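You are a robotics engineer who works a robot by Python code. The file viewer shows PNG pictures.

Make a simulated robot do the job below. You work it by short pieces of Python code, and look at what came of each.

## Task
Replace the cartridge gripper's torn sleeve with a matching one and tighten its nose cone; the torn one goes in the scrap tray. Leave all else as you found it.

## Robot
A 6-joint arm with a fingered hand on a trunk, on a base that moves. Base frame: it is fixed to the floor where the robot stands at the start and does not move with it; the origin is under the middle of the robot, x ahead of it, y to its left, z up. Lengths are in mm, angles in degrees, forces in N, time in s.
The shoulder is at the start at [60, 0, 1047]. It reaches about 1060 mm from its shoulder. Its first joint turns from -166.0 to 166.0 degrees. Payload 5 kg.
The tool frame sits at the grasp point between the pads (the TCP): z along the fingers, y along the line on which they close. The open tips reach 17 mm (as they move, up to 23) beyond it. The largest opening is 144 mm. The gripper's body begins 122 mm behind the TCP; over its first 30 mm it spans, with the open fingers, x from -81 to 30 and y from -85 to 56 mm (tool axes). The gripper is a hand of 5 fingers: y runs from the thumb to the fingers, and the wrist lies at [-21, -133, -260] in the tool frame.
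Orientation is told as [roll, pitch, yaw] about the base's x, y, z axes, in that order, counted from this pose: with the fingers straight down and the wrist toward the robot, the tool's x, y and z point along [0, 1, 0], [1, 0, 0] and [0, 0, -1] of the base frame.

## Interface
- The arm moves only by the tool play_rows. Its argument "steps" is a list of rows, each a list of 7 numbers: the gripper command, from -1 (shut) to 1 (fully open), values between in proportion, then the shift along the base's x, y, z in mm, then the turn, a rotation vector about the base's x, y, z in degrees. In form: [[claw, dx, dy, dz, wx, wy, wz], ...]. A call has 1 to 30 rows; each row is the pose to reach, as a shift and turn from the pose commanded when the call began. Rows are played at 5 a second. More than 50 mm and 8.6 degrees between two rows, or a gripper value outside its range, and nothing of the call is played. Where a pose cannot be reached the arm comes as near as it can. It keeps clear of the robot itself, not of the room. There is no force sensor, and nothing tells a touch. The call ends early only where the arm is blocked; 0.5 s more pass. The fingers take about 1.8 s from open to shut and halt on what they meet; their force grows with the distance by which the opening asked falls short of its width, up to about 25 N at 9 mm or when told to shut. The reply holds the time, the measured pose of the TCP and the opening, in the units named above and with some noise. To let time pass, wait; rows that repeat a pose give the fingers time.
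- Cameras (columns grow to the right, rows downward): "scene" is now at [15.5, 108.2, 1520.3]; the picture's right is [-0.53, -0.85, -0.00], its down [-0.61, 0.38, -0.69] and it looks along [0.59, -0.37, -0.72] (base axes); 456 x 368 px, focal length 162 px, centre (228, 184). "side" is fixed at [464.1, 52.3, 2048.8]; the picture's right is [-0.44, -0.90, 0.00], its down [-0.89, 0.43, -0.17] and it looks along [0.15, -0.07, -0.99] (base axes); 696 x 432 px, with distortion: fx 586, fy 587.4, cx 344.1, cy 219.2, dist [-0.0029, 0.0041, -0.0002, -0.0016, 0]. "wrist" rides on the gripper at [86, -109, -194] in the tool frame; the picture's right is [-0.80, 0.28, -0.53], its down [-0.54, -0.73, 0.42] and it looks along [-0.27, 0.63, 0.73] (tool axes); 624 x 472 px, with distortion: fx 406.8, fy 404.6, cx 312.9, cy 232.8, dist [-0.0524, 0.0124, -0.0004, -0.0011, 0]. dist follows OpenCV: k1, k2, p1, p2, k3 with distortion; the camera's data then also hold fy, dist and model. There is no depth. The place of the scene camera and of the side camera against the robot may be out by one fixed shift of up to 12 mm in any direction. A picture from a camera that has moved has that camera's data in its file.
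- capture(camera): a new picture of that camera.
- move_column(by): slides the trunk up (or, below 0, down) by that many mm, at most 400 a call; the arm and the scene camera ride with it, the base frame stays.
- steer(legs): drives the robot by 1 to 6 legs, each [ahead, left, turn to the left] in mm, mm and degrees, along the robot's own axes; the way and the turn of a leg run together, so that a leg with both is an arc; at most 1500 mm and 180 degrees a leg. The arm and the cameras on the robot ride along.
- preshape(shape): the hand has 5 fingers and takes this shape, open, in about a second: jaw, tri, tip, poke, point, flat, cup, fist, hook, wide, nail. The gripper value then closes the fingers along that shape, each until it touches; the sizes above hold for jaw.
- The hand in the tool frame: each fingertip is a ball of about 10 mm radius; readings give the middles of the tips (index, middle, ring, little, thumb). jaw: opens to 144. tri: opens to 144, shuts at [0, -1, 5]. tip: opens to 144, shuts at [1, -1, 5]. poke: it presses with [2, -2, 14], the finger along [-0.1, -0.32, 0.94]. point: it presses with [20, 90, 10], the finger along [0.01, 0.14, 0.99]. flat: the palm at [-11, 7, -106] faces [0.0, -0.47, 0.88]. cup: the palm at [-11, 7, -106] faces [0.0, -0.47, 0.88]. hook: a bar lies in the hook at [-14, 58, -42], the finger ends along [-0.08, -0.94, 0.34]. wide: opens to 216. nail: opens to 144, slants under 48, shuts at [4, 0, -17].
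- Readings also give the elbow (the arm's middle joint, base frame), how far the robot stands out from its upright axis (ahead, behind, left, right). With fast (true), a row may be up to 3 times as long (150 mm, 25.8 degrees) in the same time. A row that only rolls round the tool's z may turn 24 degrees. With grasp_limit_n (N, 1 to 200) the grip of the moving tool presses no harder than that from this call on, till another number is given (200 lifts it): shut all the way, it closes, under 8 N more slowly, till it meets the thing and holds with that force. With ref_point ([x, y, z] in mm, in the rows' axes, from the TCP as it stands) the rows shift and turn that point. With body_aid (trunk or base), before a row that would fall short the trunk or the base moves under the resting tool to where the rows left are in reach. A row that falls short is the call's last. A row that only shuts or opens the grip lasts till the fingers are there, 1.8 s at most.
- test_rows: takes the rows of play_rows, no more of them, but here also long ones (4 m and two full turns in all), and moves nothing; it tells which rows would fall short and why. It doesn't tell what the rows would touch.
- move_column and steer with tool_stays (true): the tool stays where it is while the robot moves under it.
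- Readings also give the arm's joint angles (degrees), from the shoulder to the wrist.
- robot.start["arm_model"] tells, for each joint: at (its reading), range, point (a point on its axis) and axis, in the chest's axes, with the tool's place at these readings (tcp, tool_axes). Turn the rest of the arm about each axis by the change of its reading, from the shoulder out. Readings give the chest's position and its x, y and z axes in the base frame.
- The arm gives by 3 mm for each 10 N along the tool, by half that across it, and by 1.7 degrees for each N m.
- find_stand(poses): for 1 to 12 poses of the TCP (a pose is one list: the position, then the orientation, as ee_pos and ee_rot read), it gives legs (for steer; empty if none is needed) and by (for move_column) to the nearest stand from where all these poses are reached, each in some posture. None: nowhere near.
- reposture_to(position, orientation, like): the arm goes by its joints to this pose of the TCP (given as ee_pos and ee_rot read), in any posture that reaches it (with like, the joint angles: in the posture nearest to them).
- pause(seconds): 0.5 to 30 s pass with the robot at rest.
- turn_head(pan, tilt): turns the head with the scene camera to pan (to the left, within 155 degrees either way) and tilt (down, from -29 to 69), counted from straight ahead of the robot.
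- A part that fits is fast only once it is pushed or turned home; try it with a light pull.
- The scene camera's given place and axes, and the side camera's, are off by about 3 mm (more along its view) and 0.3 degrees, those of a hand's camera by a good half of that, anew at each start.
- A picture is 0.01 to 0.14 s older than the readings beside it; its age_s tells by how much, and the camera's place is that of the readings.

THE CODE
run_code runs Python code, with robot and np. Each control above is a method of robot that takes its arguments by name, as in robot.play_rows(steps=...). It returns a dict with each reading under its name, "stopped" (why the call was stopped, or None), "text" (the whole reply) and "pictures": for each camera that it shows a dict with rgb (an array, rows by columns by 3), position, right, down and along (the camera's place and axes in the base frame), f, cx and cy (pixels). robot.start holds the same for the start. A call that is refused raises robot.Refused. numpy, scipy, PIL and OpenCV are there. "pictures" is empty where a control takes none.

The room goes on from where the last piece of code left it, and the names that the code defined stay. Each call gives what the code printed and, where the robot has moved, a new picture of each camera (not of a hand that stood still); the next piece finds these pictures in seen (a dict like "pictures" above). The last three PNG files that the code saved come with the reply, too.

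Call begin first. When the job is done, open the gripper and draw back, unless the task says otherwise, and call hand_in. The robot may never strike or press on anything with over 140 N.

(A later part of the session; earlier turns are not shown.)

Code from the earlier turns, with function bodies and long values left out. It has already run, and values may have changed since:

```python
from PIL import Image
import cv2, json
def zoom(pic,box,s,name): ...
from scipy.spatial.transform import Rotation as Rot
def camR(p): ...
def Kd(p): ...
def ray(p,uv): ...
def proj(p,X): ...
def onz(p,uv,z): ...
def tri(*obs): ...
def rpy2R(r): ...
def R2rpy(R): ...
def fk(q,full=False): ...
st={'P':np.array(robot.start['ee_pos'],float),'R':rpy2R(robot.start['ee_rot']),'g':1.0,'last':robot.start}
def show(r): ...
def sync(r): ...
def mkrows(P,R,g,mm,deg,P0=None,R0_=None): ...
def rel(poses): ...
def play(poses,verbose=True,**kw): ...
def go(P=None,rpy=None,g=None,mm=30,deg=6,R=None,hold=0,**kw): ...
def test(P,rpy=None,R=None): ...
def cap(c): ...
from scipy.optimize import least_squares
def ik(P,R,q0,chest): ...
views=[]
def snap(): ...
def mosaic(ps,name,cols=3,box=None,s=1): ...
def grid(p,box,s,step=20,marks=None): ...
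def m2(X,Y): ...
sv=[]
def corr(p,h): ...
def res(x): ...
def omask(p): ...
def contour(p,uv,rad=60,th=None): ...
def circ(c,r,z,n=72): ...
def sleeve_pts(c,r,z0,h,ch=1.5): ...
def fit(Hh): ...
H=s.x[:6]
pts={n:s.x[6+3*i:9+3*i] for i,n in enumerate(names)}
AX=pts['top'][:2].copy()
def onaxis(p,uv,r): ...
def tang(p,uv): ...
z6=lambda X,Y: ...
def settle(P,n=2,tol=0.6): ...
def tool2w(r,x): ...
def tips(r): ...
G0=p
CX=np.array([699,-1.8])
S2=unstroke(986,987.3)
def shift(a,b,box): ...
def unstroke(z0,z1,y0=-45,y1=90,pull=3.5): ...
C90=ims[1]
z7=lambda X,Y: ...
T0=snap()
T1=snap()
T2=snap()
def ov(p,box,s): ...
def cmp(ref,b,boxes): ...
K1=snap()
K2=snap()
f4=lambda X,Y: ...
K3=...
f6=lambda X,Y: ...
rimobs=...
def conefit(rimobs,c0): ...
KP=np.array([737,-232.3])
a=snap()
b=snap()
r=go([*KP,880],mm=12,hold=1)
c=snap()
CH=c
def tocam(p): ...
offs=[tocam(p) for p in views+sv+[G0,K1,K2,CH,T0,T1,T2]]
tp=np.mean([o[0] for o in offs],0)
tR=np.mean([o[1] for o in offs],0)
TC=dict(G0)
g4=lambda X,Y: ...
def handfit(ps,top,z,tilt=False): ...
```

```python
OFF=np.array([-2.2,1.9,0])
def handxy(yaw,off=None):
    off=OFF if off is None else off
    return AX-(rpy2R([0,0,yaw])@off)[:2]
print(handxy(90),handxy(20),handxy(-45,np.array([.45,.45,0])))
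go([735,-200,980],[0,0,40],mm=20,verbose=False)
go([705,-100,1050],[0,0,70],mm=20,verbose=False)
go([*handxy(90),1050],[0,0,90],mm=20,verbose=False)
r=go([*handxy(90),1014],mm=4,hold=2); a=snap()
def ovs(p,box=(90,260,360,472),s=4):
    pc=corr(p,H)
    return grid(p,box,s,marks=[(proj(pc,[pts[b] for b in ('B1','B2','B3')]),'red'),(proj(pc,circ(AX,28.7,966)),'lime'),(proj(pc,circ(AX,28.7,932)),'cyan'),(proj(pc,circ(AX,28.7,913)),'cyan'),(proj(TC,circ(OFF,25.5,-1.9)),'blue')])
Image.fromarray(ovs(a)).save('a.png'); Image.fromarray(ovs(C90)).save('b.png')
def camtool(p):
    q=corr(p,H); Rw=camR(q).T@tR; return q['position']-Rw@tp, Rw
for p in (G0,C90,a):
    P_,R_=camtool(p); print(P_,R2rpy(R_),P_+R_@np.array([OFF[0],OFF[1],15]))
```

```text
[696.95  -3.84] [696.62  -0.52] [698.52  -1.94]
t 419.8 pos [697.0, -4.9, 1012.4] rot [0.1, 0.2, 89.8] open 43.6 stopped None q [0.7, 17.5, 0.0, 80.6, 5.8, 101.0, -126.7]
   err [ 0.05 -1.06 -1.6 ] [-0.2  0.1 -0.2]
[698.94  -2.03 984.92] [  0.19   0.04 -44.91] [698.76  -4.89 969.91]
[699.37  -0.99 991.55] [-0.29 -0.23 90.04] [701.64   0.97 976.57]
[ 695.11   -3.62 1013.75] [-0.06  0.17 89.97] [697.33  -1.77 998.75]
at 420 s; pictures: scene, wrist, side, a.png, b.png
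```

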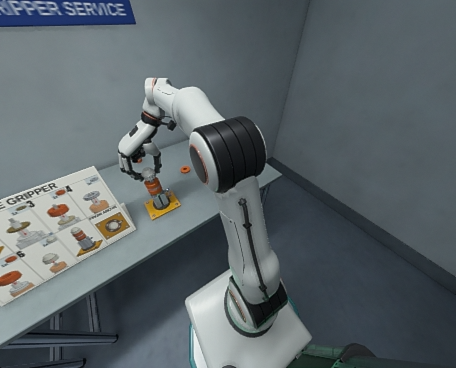

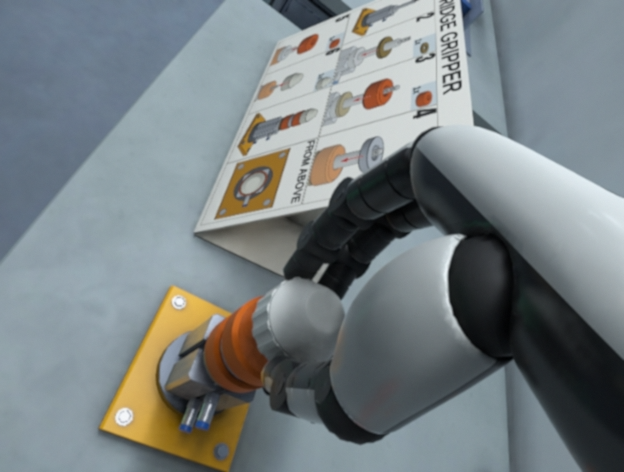

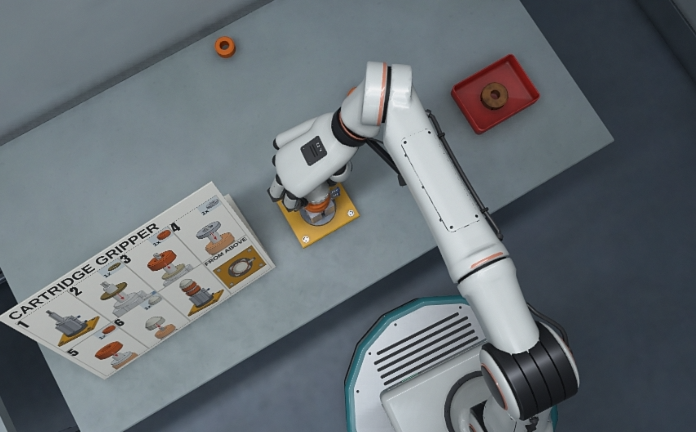

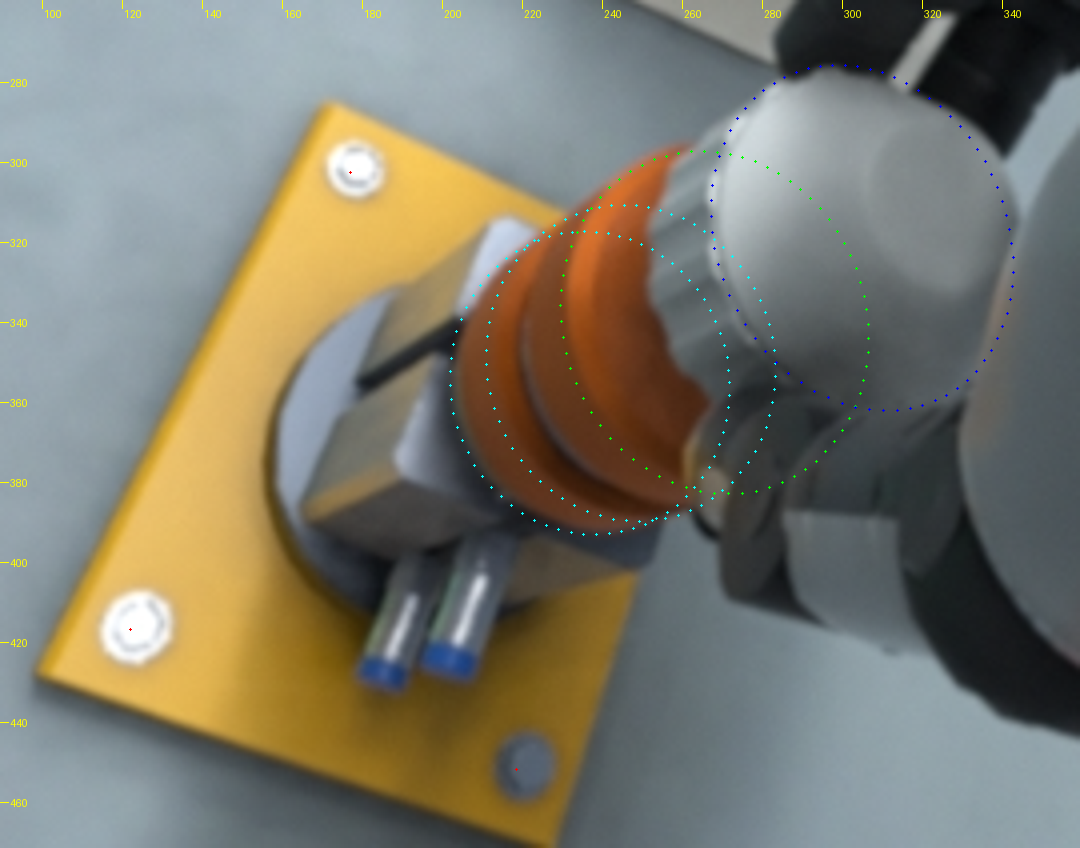

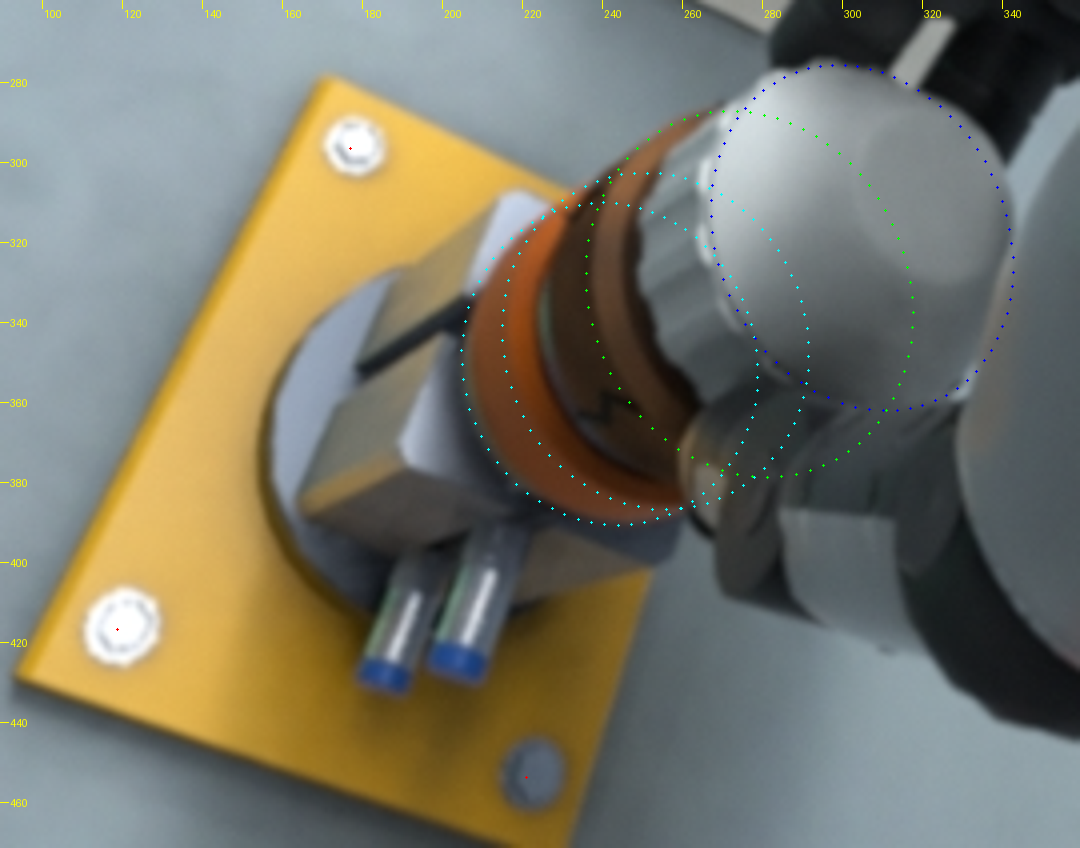

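```python
A90=a
mosaic([grid(p,(245,265,350,370),6,step=10) for p in (S2[3],C90,A90)],'a.png')
for p in (S2[3],C90,A90): print(camtool(p)[0],shift(S2[3],p,(290,280,342,340)),shift(S2[3],p,(258,285,285,345)))
```

```text
[698.67  -1.71 987.31] (array([0., 0.]), 1.0) (array([0., 0.]), 1.0)
[699.37  -0.99 991.55] (array([ 0.17, -0.33]), 0.998) (array([-0.5 ,  2.17]), 0.961)
[ 695.11   -3.62 1013.75] (array([-0.33,  0.33]), 0.978) (array([1.83, 3.5 ]), 0.933)
at 420 s; pictures: a.png
```

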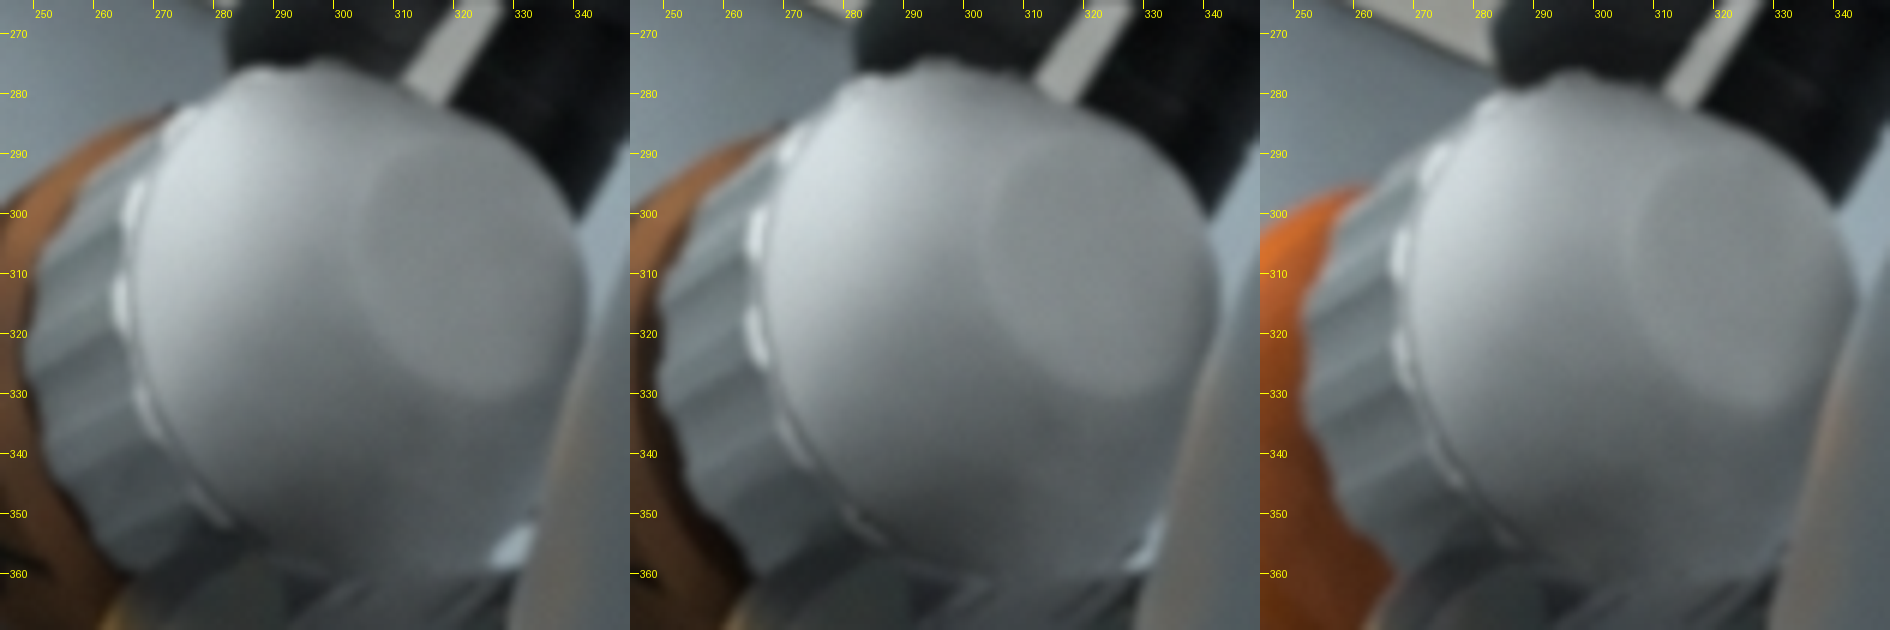

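```python
TGT=np.array([697.0,-1.4])
def cp(): 
    p=cap('wrist'); return p,camtool(p)[0]
xy=st['P'][:2].copy()
p,P_=cp()
for i in range(3):
    e=TGT-P_[:2]
    if np.abs(e).max()<0.45: break
    xy+=e*(1 if i==0 else .7); r=go([*xy,1011-i],hold=2,verbose=False); p,P_=cp(); print(xy,P_,r['ee_pos'])
ims=[p]
for z in (1007,1004,1001,998):
    r=go([*xy,z],mm=1.5,hold=2,verbose=False); p,P_=cp(); ims.append(p); print(z,P_,r['ee_pos'],r['opening'],shift(ims[0],p,(258,285,300,345)))
    if P_[2]>z+1.8: break
mosaic(ims,'a.png',box=(200,250,360,410),s=3.6)
```

```text
[698.84  -1.62] [ 696.75   -2.39 1009.89] [698.4, -2.0, 1008.9]
[699.02  -0.92] [ 697.77    0.97 1010.12] [700.0, 0.8, 1009.7]
[698.48  -2.58] [ 696.91   -2.6  1008.07] [699.2, -2.5, 1007.1]
1007 [ 696.68   -1.65 1005.79] [697.7, -2.2, 1006.4] 44.7 (array([0.  , 0.17]), 0.999)
1004 [ 696.64   -2.57 1003.03] [698.9, -2.2, 1004.3] 44.3 (array([0.5, 0.5]), 0.996)
1001 [697.09  -2.73 999.04] [698.6, -2.1, 1000.5] 43.0 (array([0.17, 1.  ]), 0.996)
998 [696.22  -2.31 998.16] [699.0, -2.3, 998.1] 43.2 (array([0.17, 0.67]), 0.995)
at 426 s; pictures: scene, wrist, side, a.png
```

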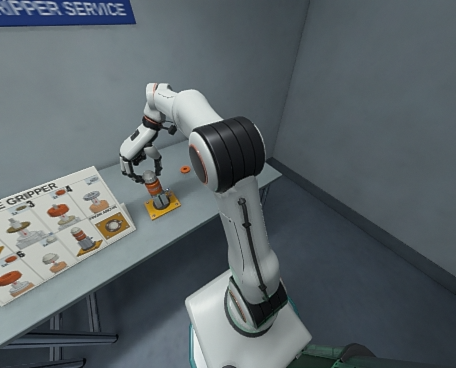

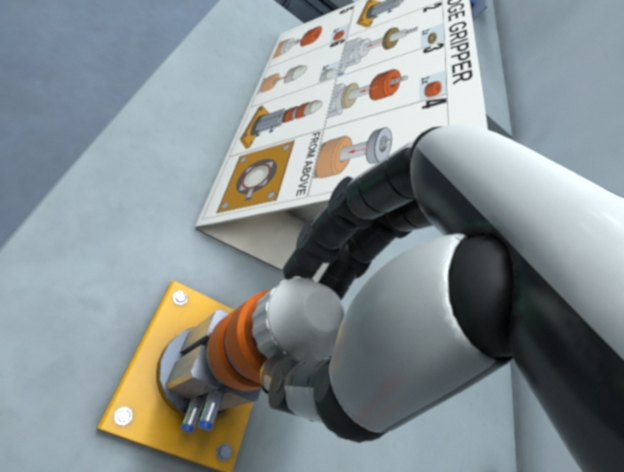

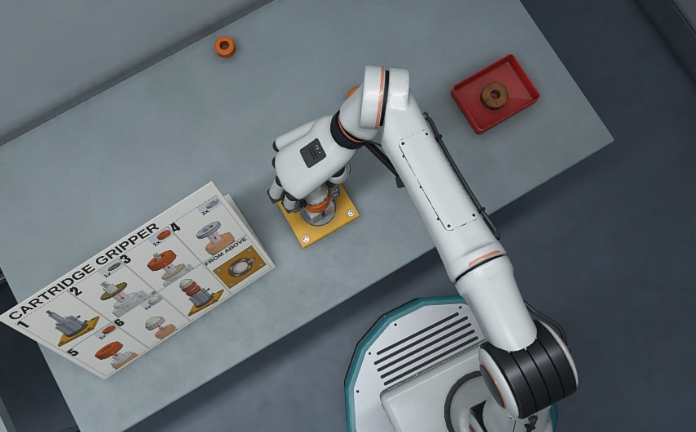

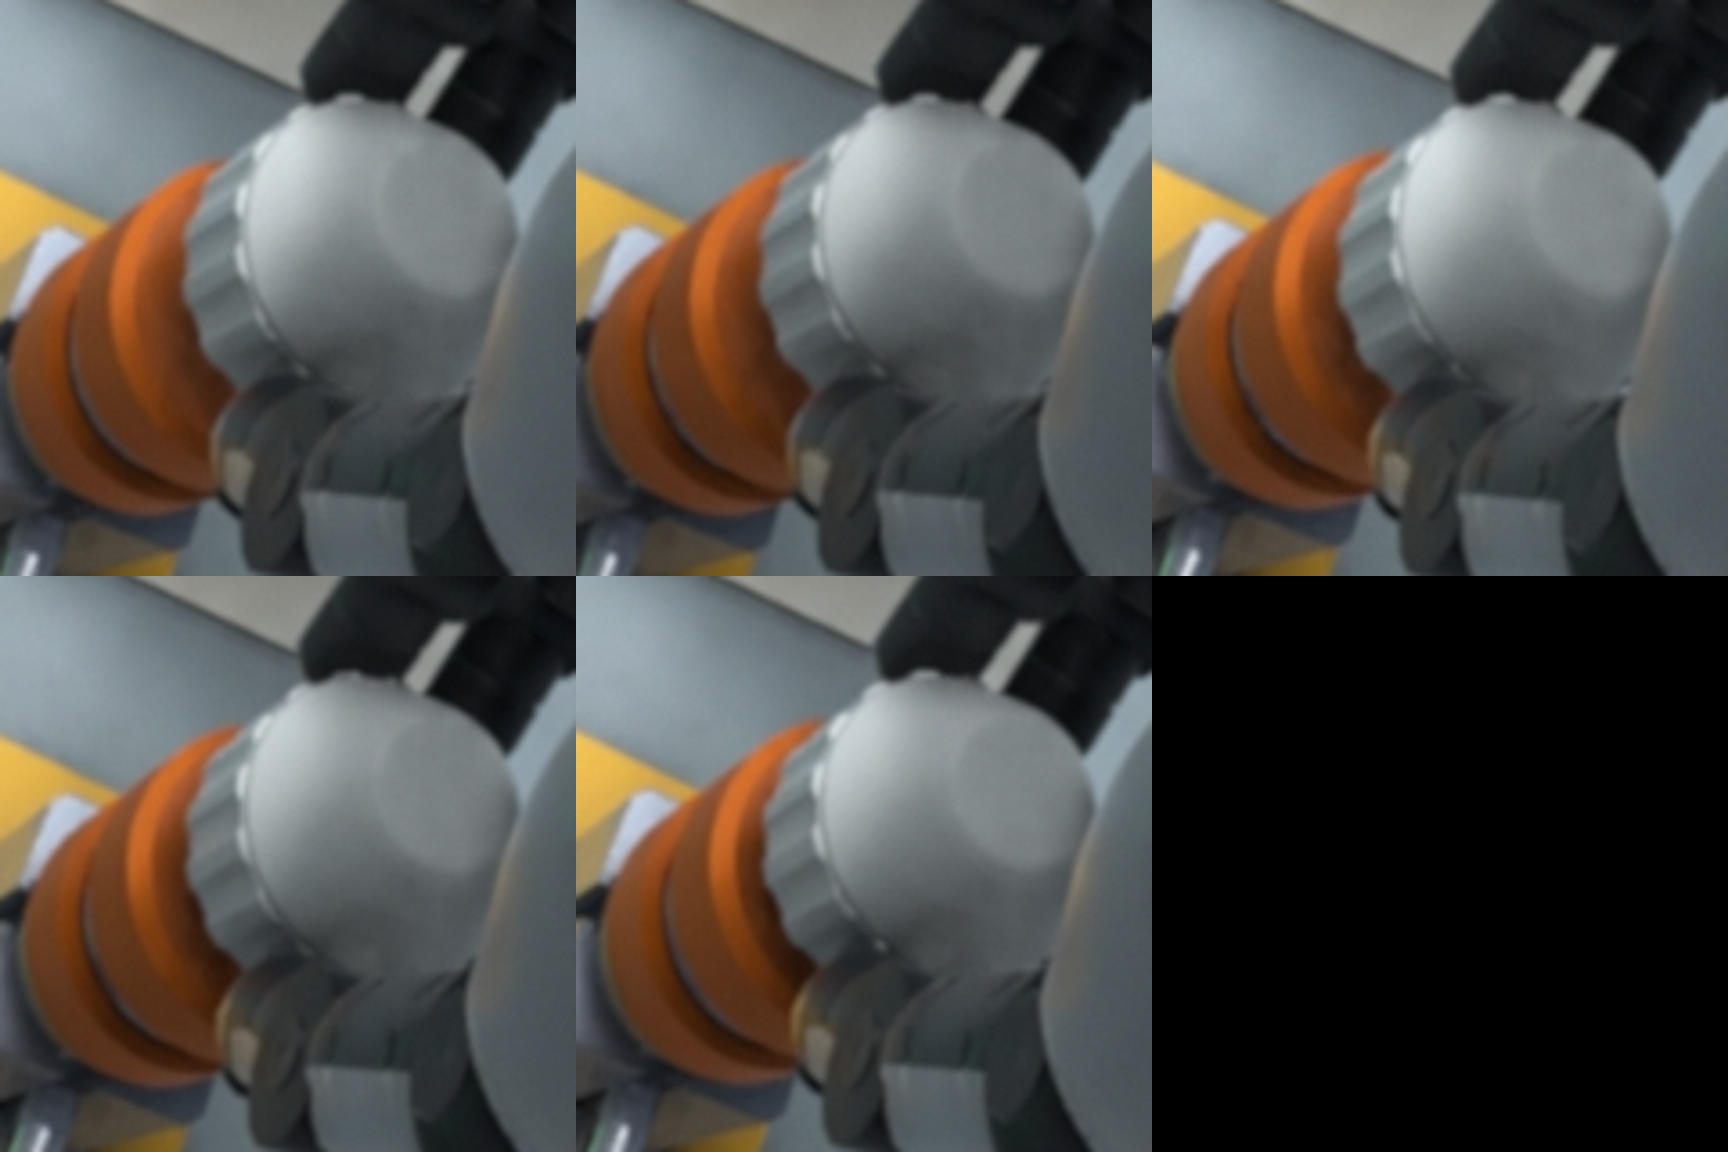

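```python
ims2=[p]
for z in (995,993,991,989):
    r=go([*xy,z],mm=1.2,hold=2,verbose=False); q_=p; p,P_=cp(); ims2.append(p); print(z,P_,r['ee_pos'],r['opening'],shift(ims[0],p,(258,285,300,345)),shift(q_,p,(200,310,238,380)))
mosaic(ims2+[C90],'a.png',box=(200,250,360,410),s=3.6)
```

```text
995 [697.7   -2.56 994.19] [699.2, -1.8, 994.9] 43.2 (array([0.17, 0.33]), 0.997) (array([ 1.17, -1.17]), 0.998)
993 [697.25  -2.25 993.29] [698.6, -1.6, 992.8] 43.1 (array([1.17, 0.33]), 0.992) (array([ 0.83, -0.67]), 0.998)
991 [697.22  -2.21 993.11] [698.6, -1.5, 992.6] 43.4 (array([1.33, 0.17]), 0.992) (array([0., 0.]), 1.0)
989 [697.18  -1.91 991.37] [698.5, -1.6, 992.4] 43.2 (array([1.67, 0.  ]), 0.992) (array([ 0.17, -0.17]), 0.999)
at 430 s; pictures: scene, wrist, side, a.png
```

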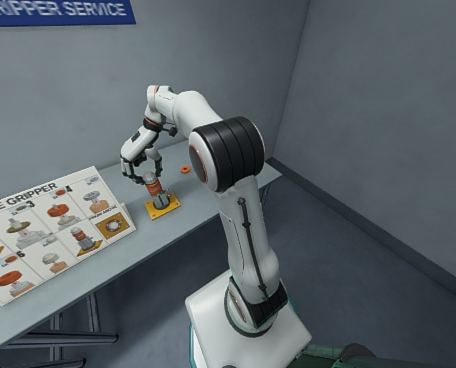

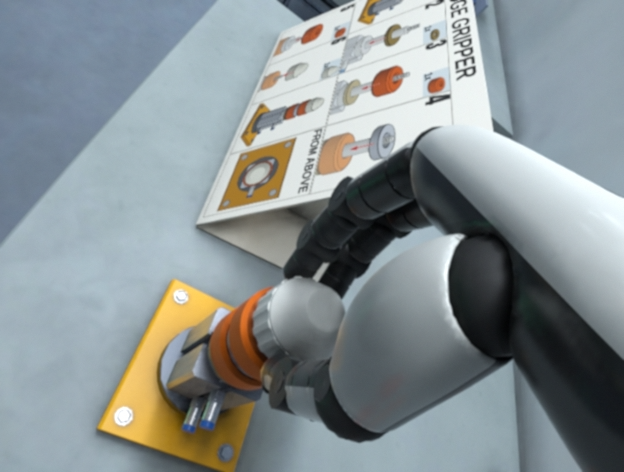

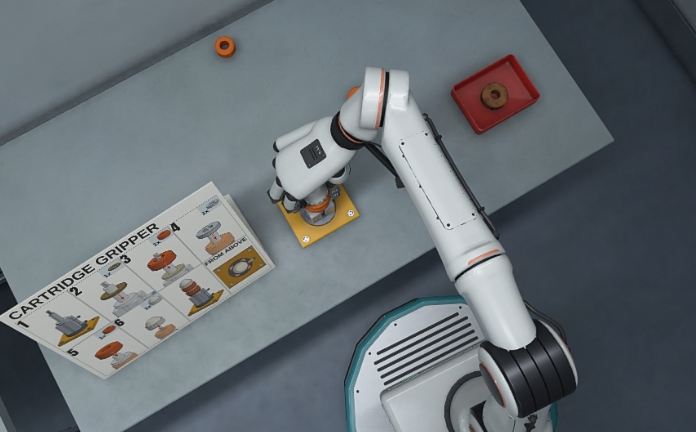

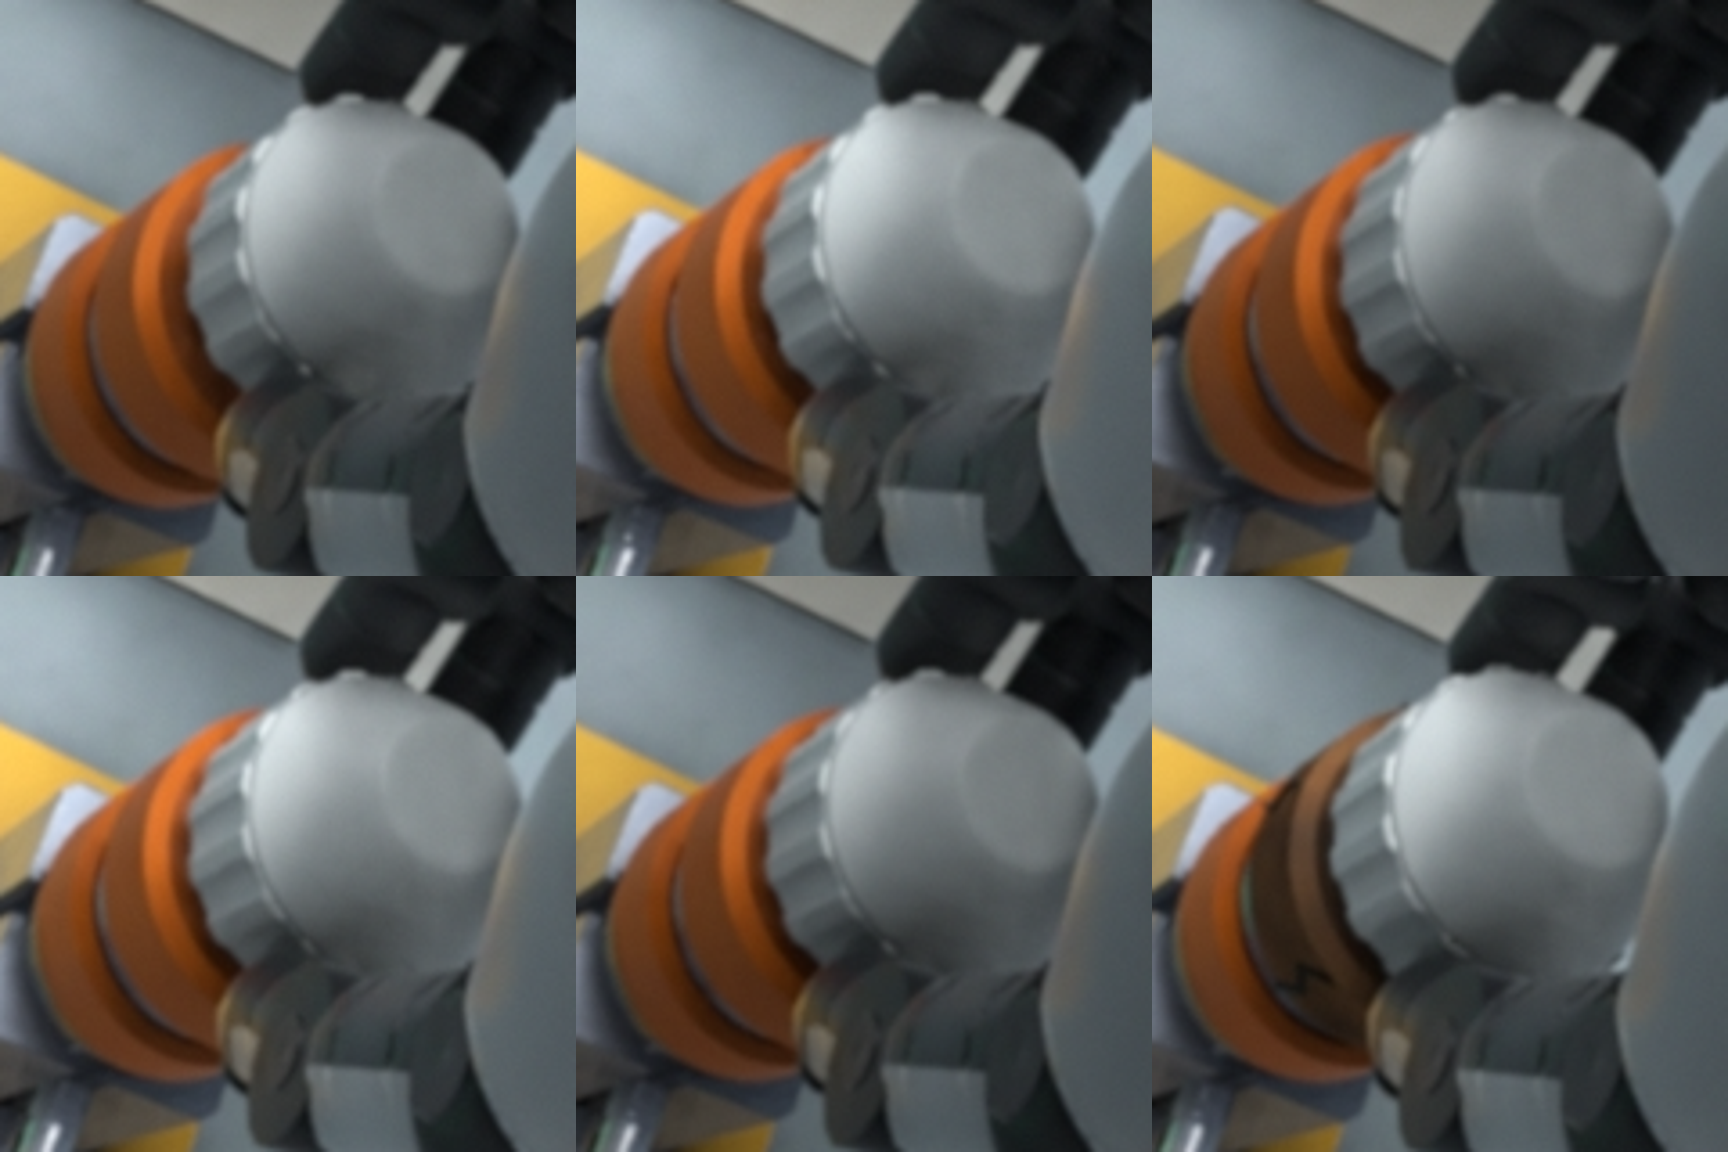

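```python
OFF=np.array([-2.2,1.5,0])
ax90=xy+(rpy2R([0,0,90])@OFF)[:2]; axm=np.array([699.5,-1.8]); print(ax90)
def arc(y0,y1,z0,z1,step=4):
    n=int(np.ceil(abs(y1-y0)/step)); ps=[]
    for k in range(1,n+1):
        y=y0+(y1-y0)*k/n; f=(90-y)/135; R=rpy2R([0,0,y]); c=ax90+(axm-ax90)*f-(R@OFF)[:2]
        ps.append((np.array([*c,z0+(z1-z0)*k/n]),R,-1))
    return ps+[ps[-1]]
ims=[p]
for y0,y1,z0,z1 in [(90,45,990,989.8),(45,0,989.8,989.6),(0,-45,989.6,989.4)]:
    r=play(arc(y0,y1,z0,z1)); q_,P_=cp(); ims.append(q_); print(P_)
Pn=st['P'].copy()
r=go([*Pn[:2],995.5],mm=1.2,hold=2); q2,P_=cp(); ims.append(q2); print(P_,shift(q_,q2,(200,310,238,380)))
r=go([*Pn[:2],991],mm=1.2,hold=2); q3,P_=cp(); ims.append(q3); print(P_,shift(q_,q3,(200,310,238,380)))
mosaic(ims,'a.png',box=(200,250,360,410),s=3.6)
screwed=135
```

```text
[700.68  -1.08]
t 433.1 pos [699.6, -0.0, 993.2] rot [-0.1, -0.3, 45.0] open 43.8 stopped None q [-2.5, 1.8, 0.0, 103.1, 16.1, 59.0, -73.7]
   err [1.93 0.83 3.4 ] [ 0.14 -0.28 -0.  ]
[697.52  -0.68 991.24]
t 436.1 pos [698.4, 0.8, 992.1] rot [0.0, -0.3, -0.1] open 42.7 stopped None q [-15.2, -4.6, 0.0, 110.0, -26.4, 45.7, 11.7]
   err [0.01 0.16 2.5 ] [-0.  -0.3 -0.1]
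[698.03   0.24 991.32]
t 439.0 pos [699.6, 1.4, 991.4] rot [0.3, -0.1, -44.9] open 43.3 stopped None q [-26.1, 4.8, 0.0, 99.8, -60.6, 78.9, 61.6]
   err [-0.39  0.58  2.  ] [ 0.14 -0.28  0.1 ]
[699.15   0.53 990.32]
t 440.6 pos [700.1, 1.8, 992.4] rot [-0.2, -0.1, -45.1] open 43.1 stopped None q [-26.2, 5.0, 0.0, 99.3, -60.8, 79.7, 61.0]
   err [ 0.11  0.98 -3.1 ] [-0.21  0.07 -0.1 ]
[699.63  -0.39 991.69] (array([-0.83, -0.67]), 0.993)
t 441.9 pos [700.1, 1.7, 991.9] rot [0.0, 0.0, -45.1] open 43.1 stopped None q [-26.2, 5.0, 0.0, 99.5, -60.8, 79.4, 61.3]
   err [0.11 0.88 0.9 ] [ 0.   0.  -0.1]
[698.75  -0.74 991.8 ] (array([-0.5 , -0.33]), 0.995)
at 442 s; pictures: scene, wrist, side, a.png
```

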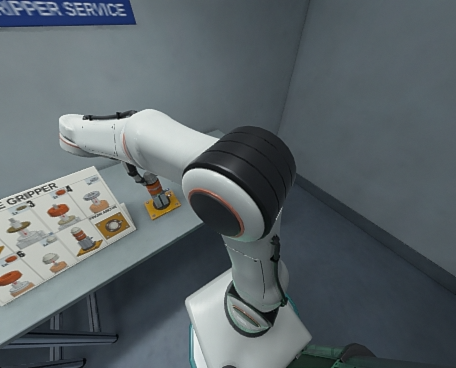

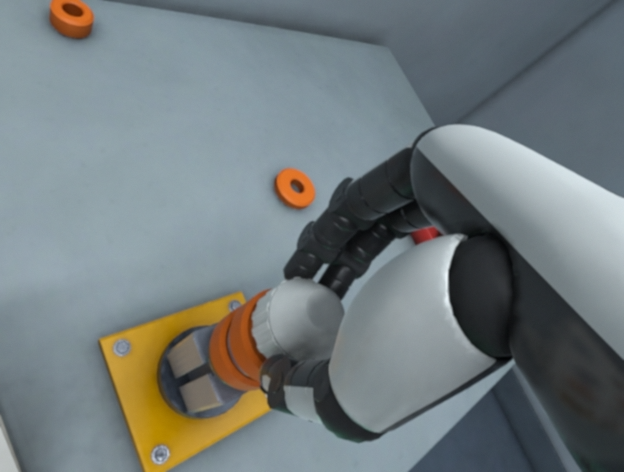

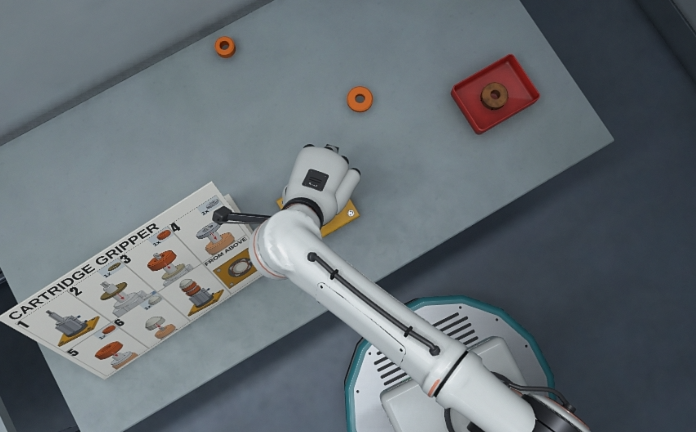

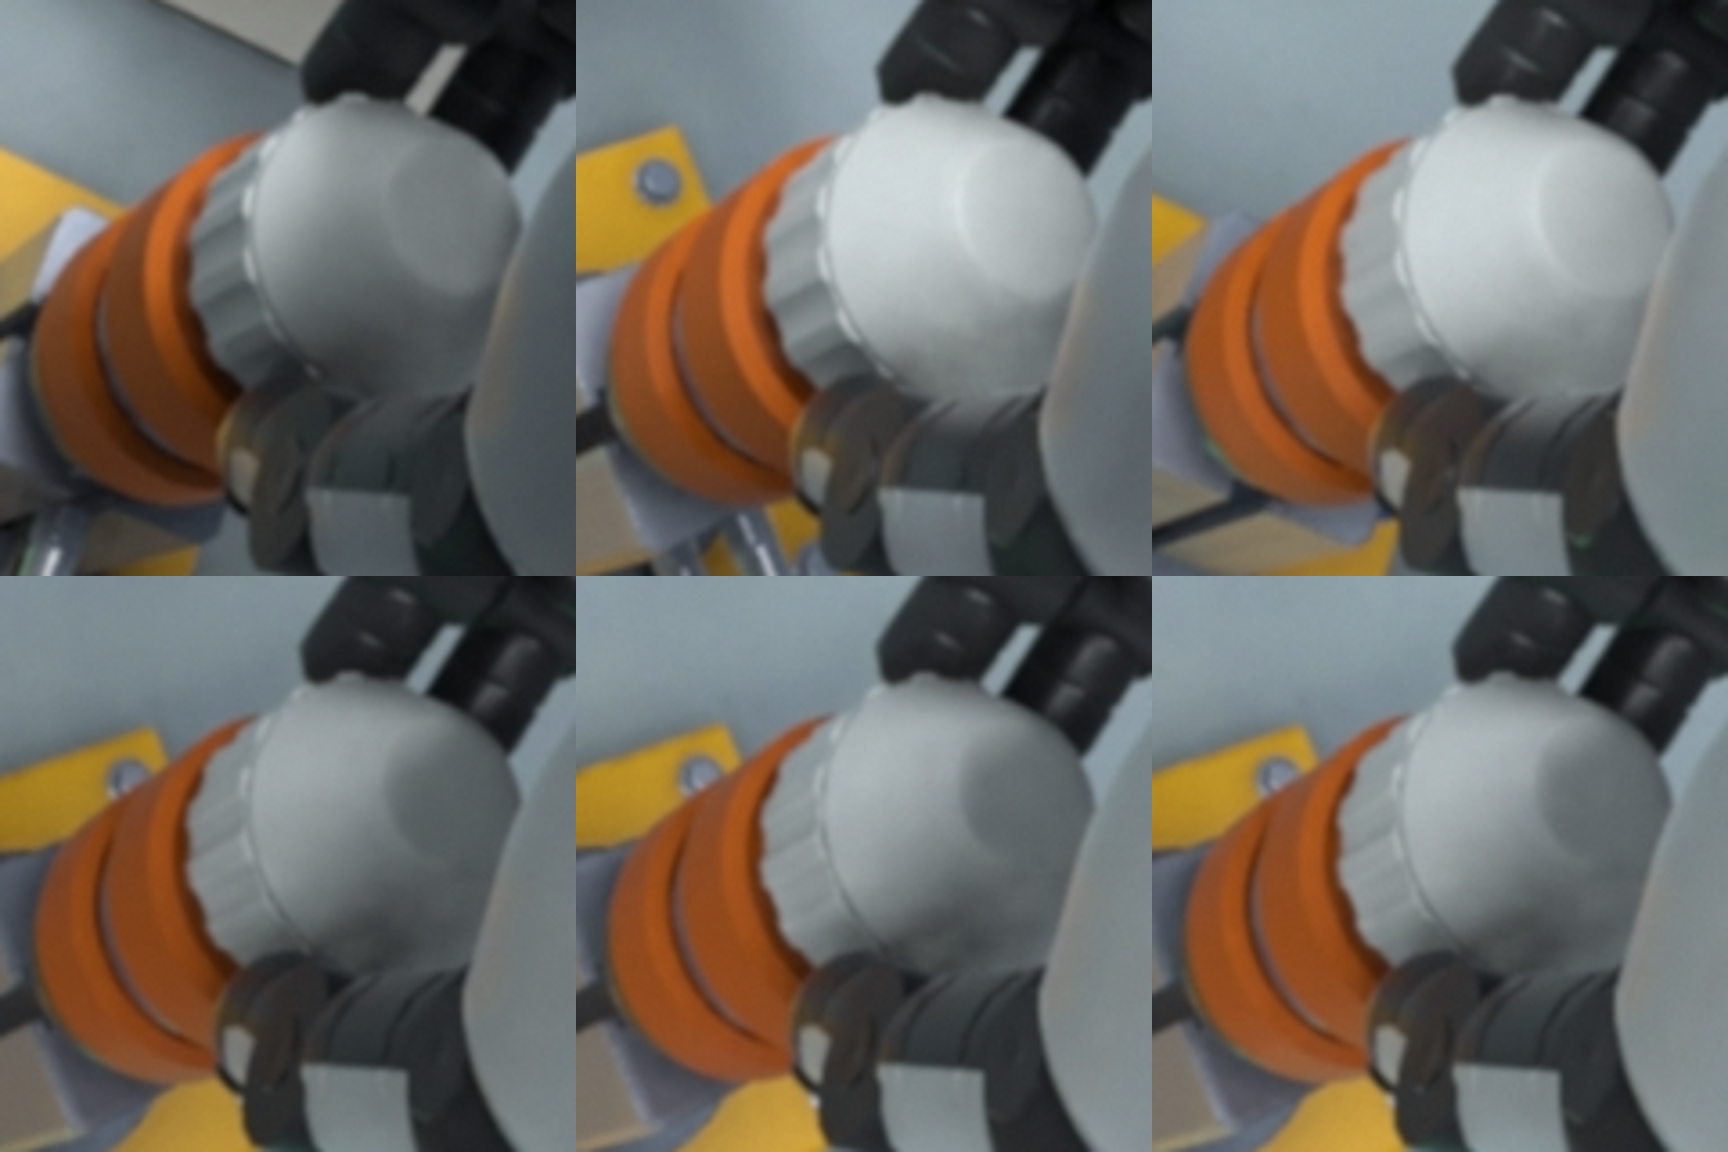

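```python
def ribsig(p,off=(0.3,0.6),zs=(2,4,6,8,10)):
    g=cv2.cvtColor(p['rgb'],cv2.COLOR_RGB2GRAY).astype(np.float32)
    th=np.radians(np.arange(-40,40.1,1.0)); S_=[]
    for z in zs:
        X=np.c_[off[0]+25.3*np.cos(th-0.35),off[1]+25.3*np.sin(th-0.35),np.full(len(th),z)]
        uv=proj(TC,X).astype(np.float32); S_.append(cv2.remap(g,uv[None,:,0],uv[None,:,1],cv2.INTER_CUBIC)[0])
    return np.mean(S_,0)
def ribph(p,N=18):
    s=ribsig(p); t=np.arange(len(s)); s=s-np.polyval(np.polyfit(t,s,3),t); c=np.sum(s*np.hanning(len(s))*np.exp(-1j*np.radians(t)*N))
    return np.degrees(np.angle(c))/N, abs(c)
print([ (N,round(ribph(C90,N)[1])) for N in (12,14,16,18,20,22,24)])
def cxy(y): return CX+np.array([1.0,0.3])*(y+45)/135
def opengrip():
    play([(st['P'],st['R'],g) for g in (-0.35,-0.2,0,0)],verbose=False)
def stroke(z0,ys=(45,0,-45),y0=90,dz=-0.47/135):
    opengrip()
    go([*cxy(y0),z0],[0,0,y0],deg=8,hold=1,verbose=False)
    go(g=-0.2,verbose=False); r=go(g=-1,hold=1,verbose=False,grasp_limit_n=200); ims=[cap('wrist')]; out=[]
    for y in ys:
        r=go([*cxy(y),z0+dz*(y0-y)],[0,0,y],deg=5,hold=1,verbose=False); ims.append(cap('wrist'))
        out.append((round(r['ee_rot'][2]-y,1),r['opening']))
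        if r['stopped']: break
    print('rib',[round(ribph(i)[0],1) for i in ims],out,r['ee_pos'])
    return ims
zc=989.6; allims=[]
for k in range(3):
    ims=stroke(zc); zc-=0.47; screwed+=135; allims+=ims
print(screwed)
mosaic(allims,'a.png',box=(200,255,350,395),s=3,cols=4)
```

```text
[(12, 174), (14, 221), (16, 239), (18, 215), (20, 155), (22, 89), (24, 48)]
rib [np.float64(-4.4), np.float64(-3.9), np.float64(-3.2), np.float64(-1.4)] [(-0.2, 42.9), (-0.3, 42.5), (-0.1, 42.1)] [698.7, 1.0, 988.0]
rib [np.float64(-4.1), np.float64(-1.4), np.float64(-2.8), np.float64(1.2)] [(-0.3, 40.5), (0.0, 41.0), (-0.2, 40.5)] [700.5, 0.6, 987.4]
rib [np.float64(-4.3), np.float64(-3.6), np.float64(-2.0), np.float64(0.4)] [(-0.2, 42.0), (-0.1, 41.9), (-0.2, 41.4)] [699.5, -0.1, 988.0]
540
at 488 s; pictures: scene, wrist, side, a.png
```

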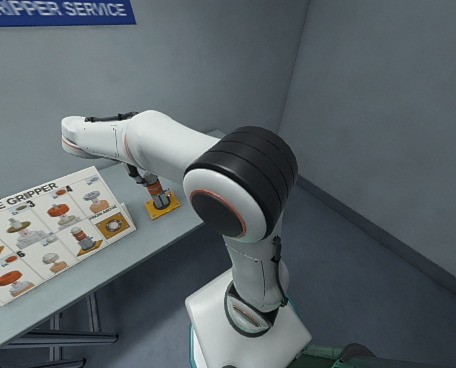

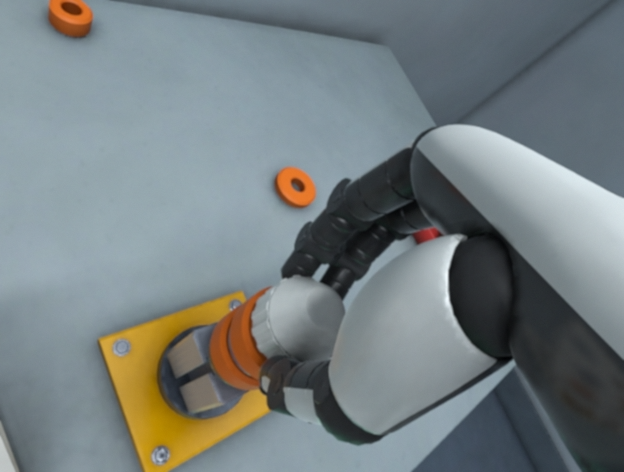

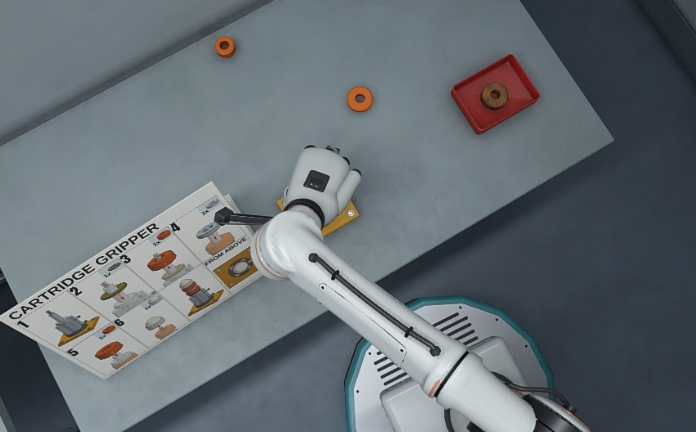

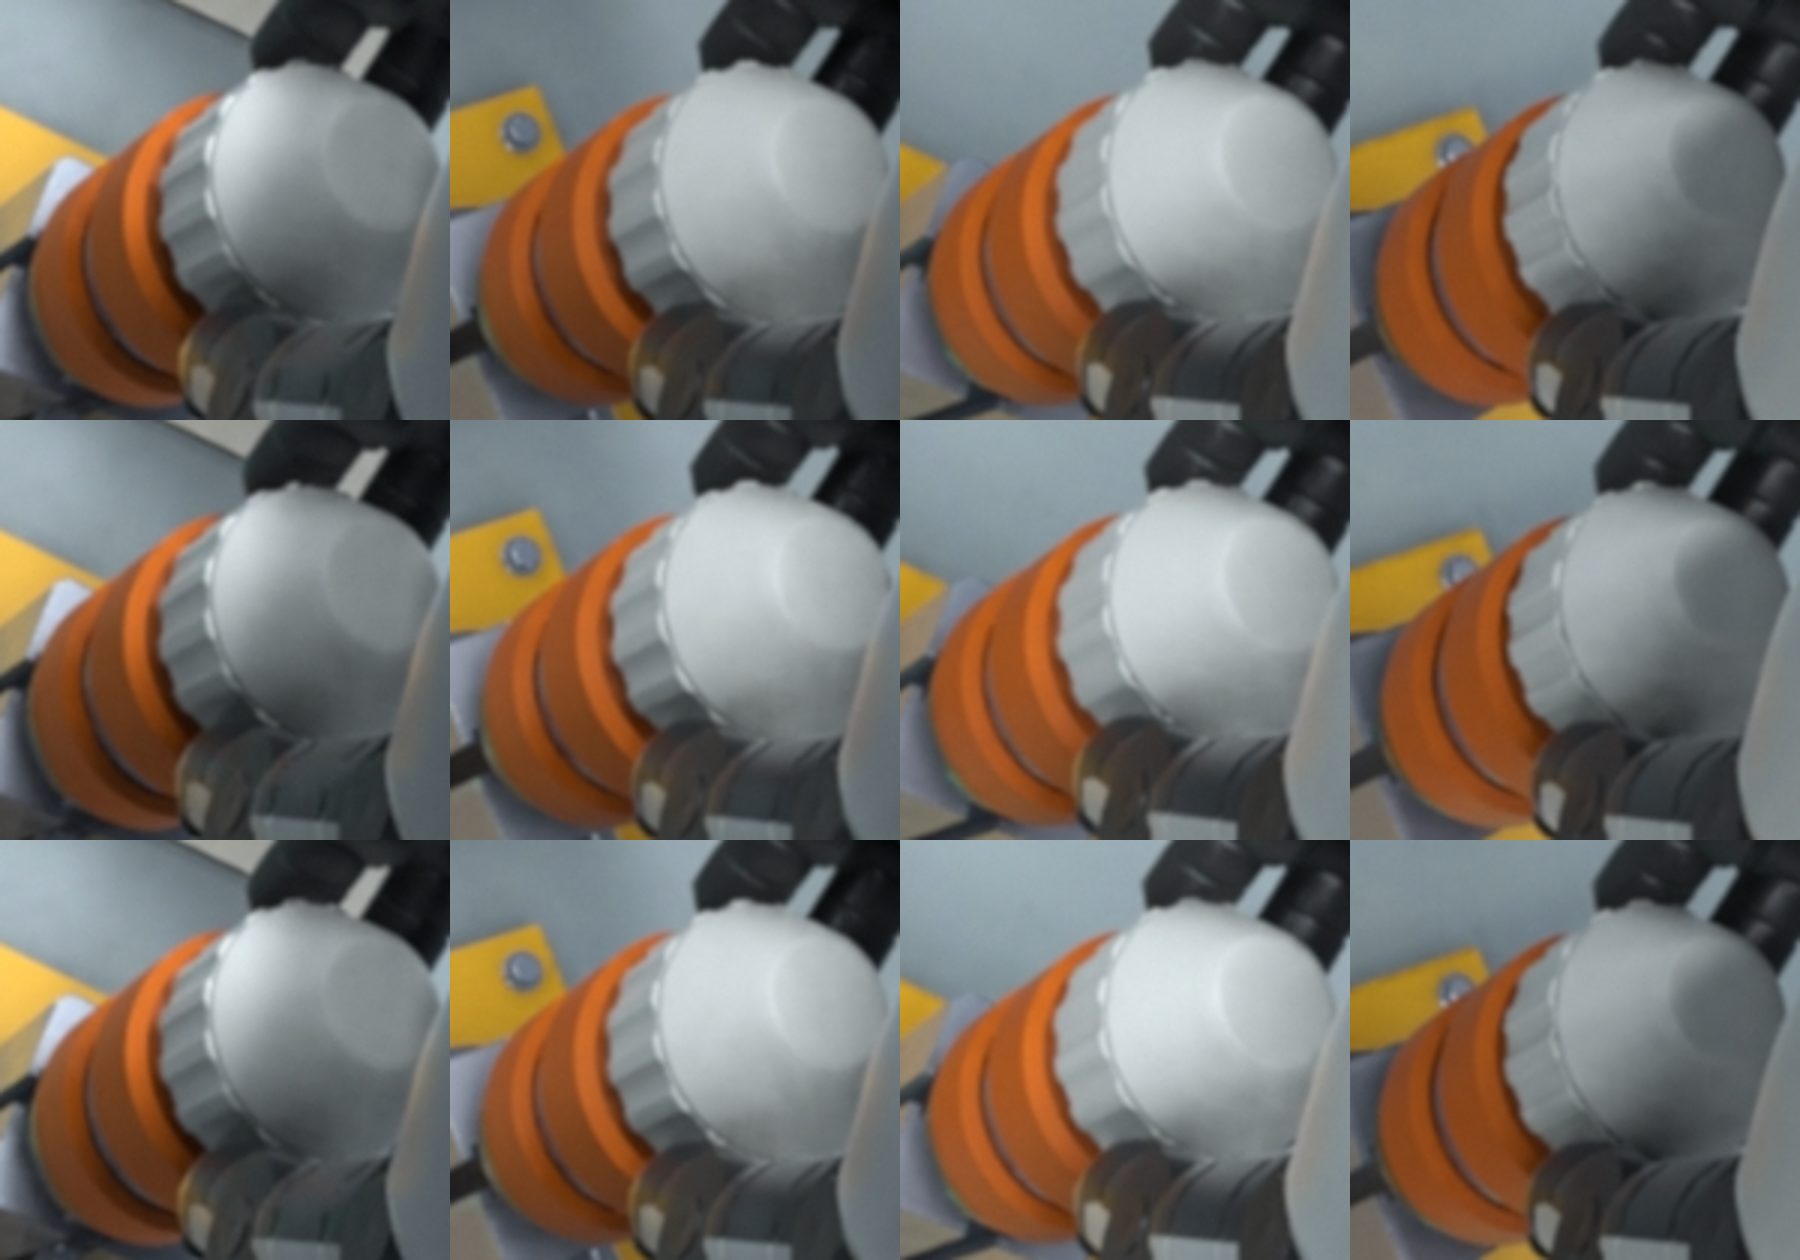

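```python
_rp=ribph
def ribph(p,N=16):
    a,b=_rp(p,N); return float(a),float(b)
allims=[]
for k in range(3):
    ims=stroke(zc,ys=(56,22,-12,-45)); zc-=0.47; screwed+=135; allims+=ims
print(screwed)
mosaic(allims,'a.png',box=(205,255,345,395),s=2.7,cols=5)
```

```text
rib [-1.3, -0.5, 2.2, 5.6, 3.8] [(-0.1, 42.3), (-0.1, 42.0), (0.1, 42.0), (0.0, 41.8)] [700.1, 1.0, 986.5]
rib [1.1, 1.1, 5.0, 6.0, 6.3] [(-0.3, 43.4), (0.0, 42.9), (-0.4, 42.6), (0.1, 42.4)] [698.7, -0.1, 987.2]
rib [-0.1, -0.2, 1.9, 3.5, 6.4] [(0.1, 42.4), (0.0, 42.3), (-0.1, 41.8), (0.1, 41.3)] [698.4, -0.1, 986.0]
945
at 536 s; pictures: scene, wrist, side, a.png
```

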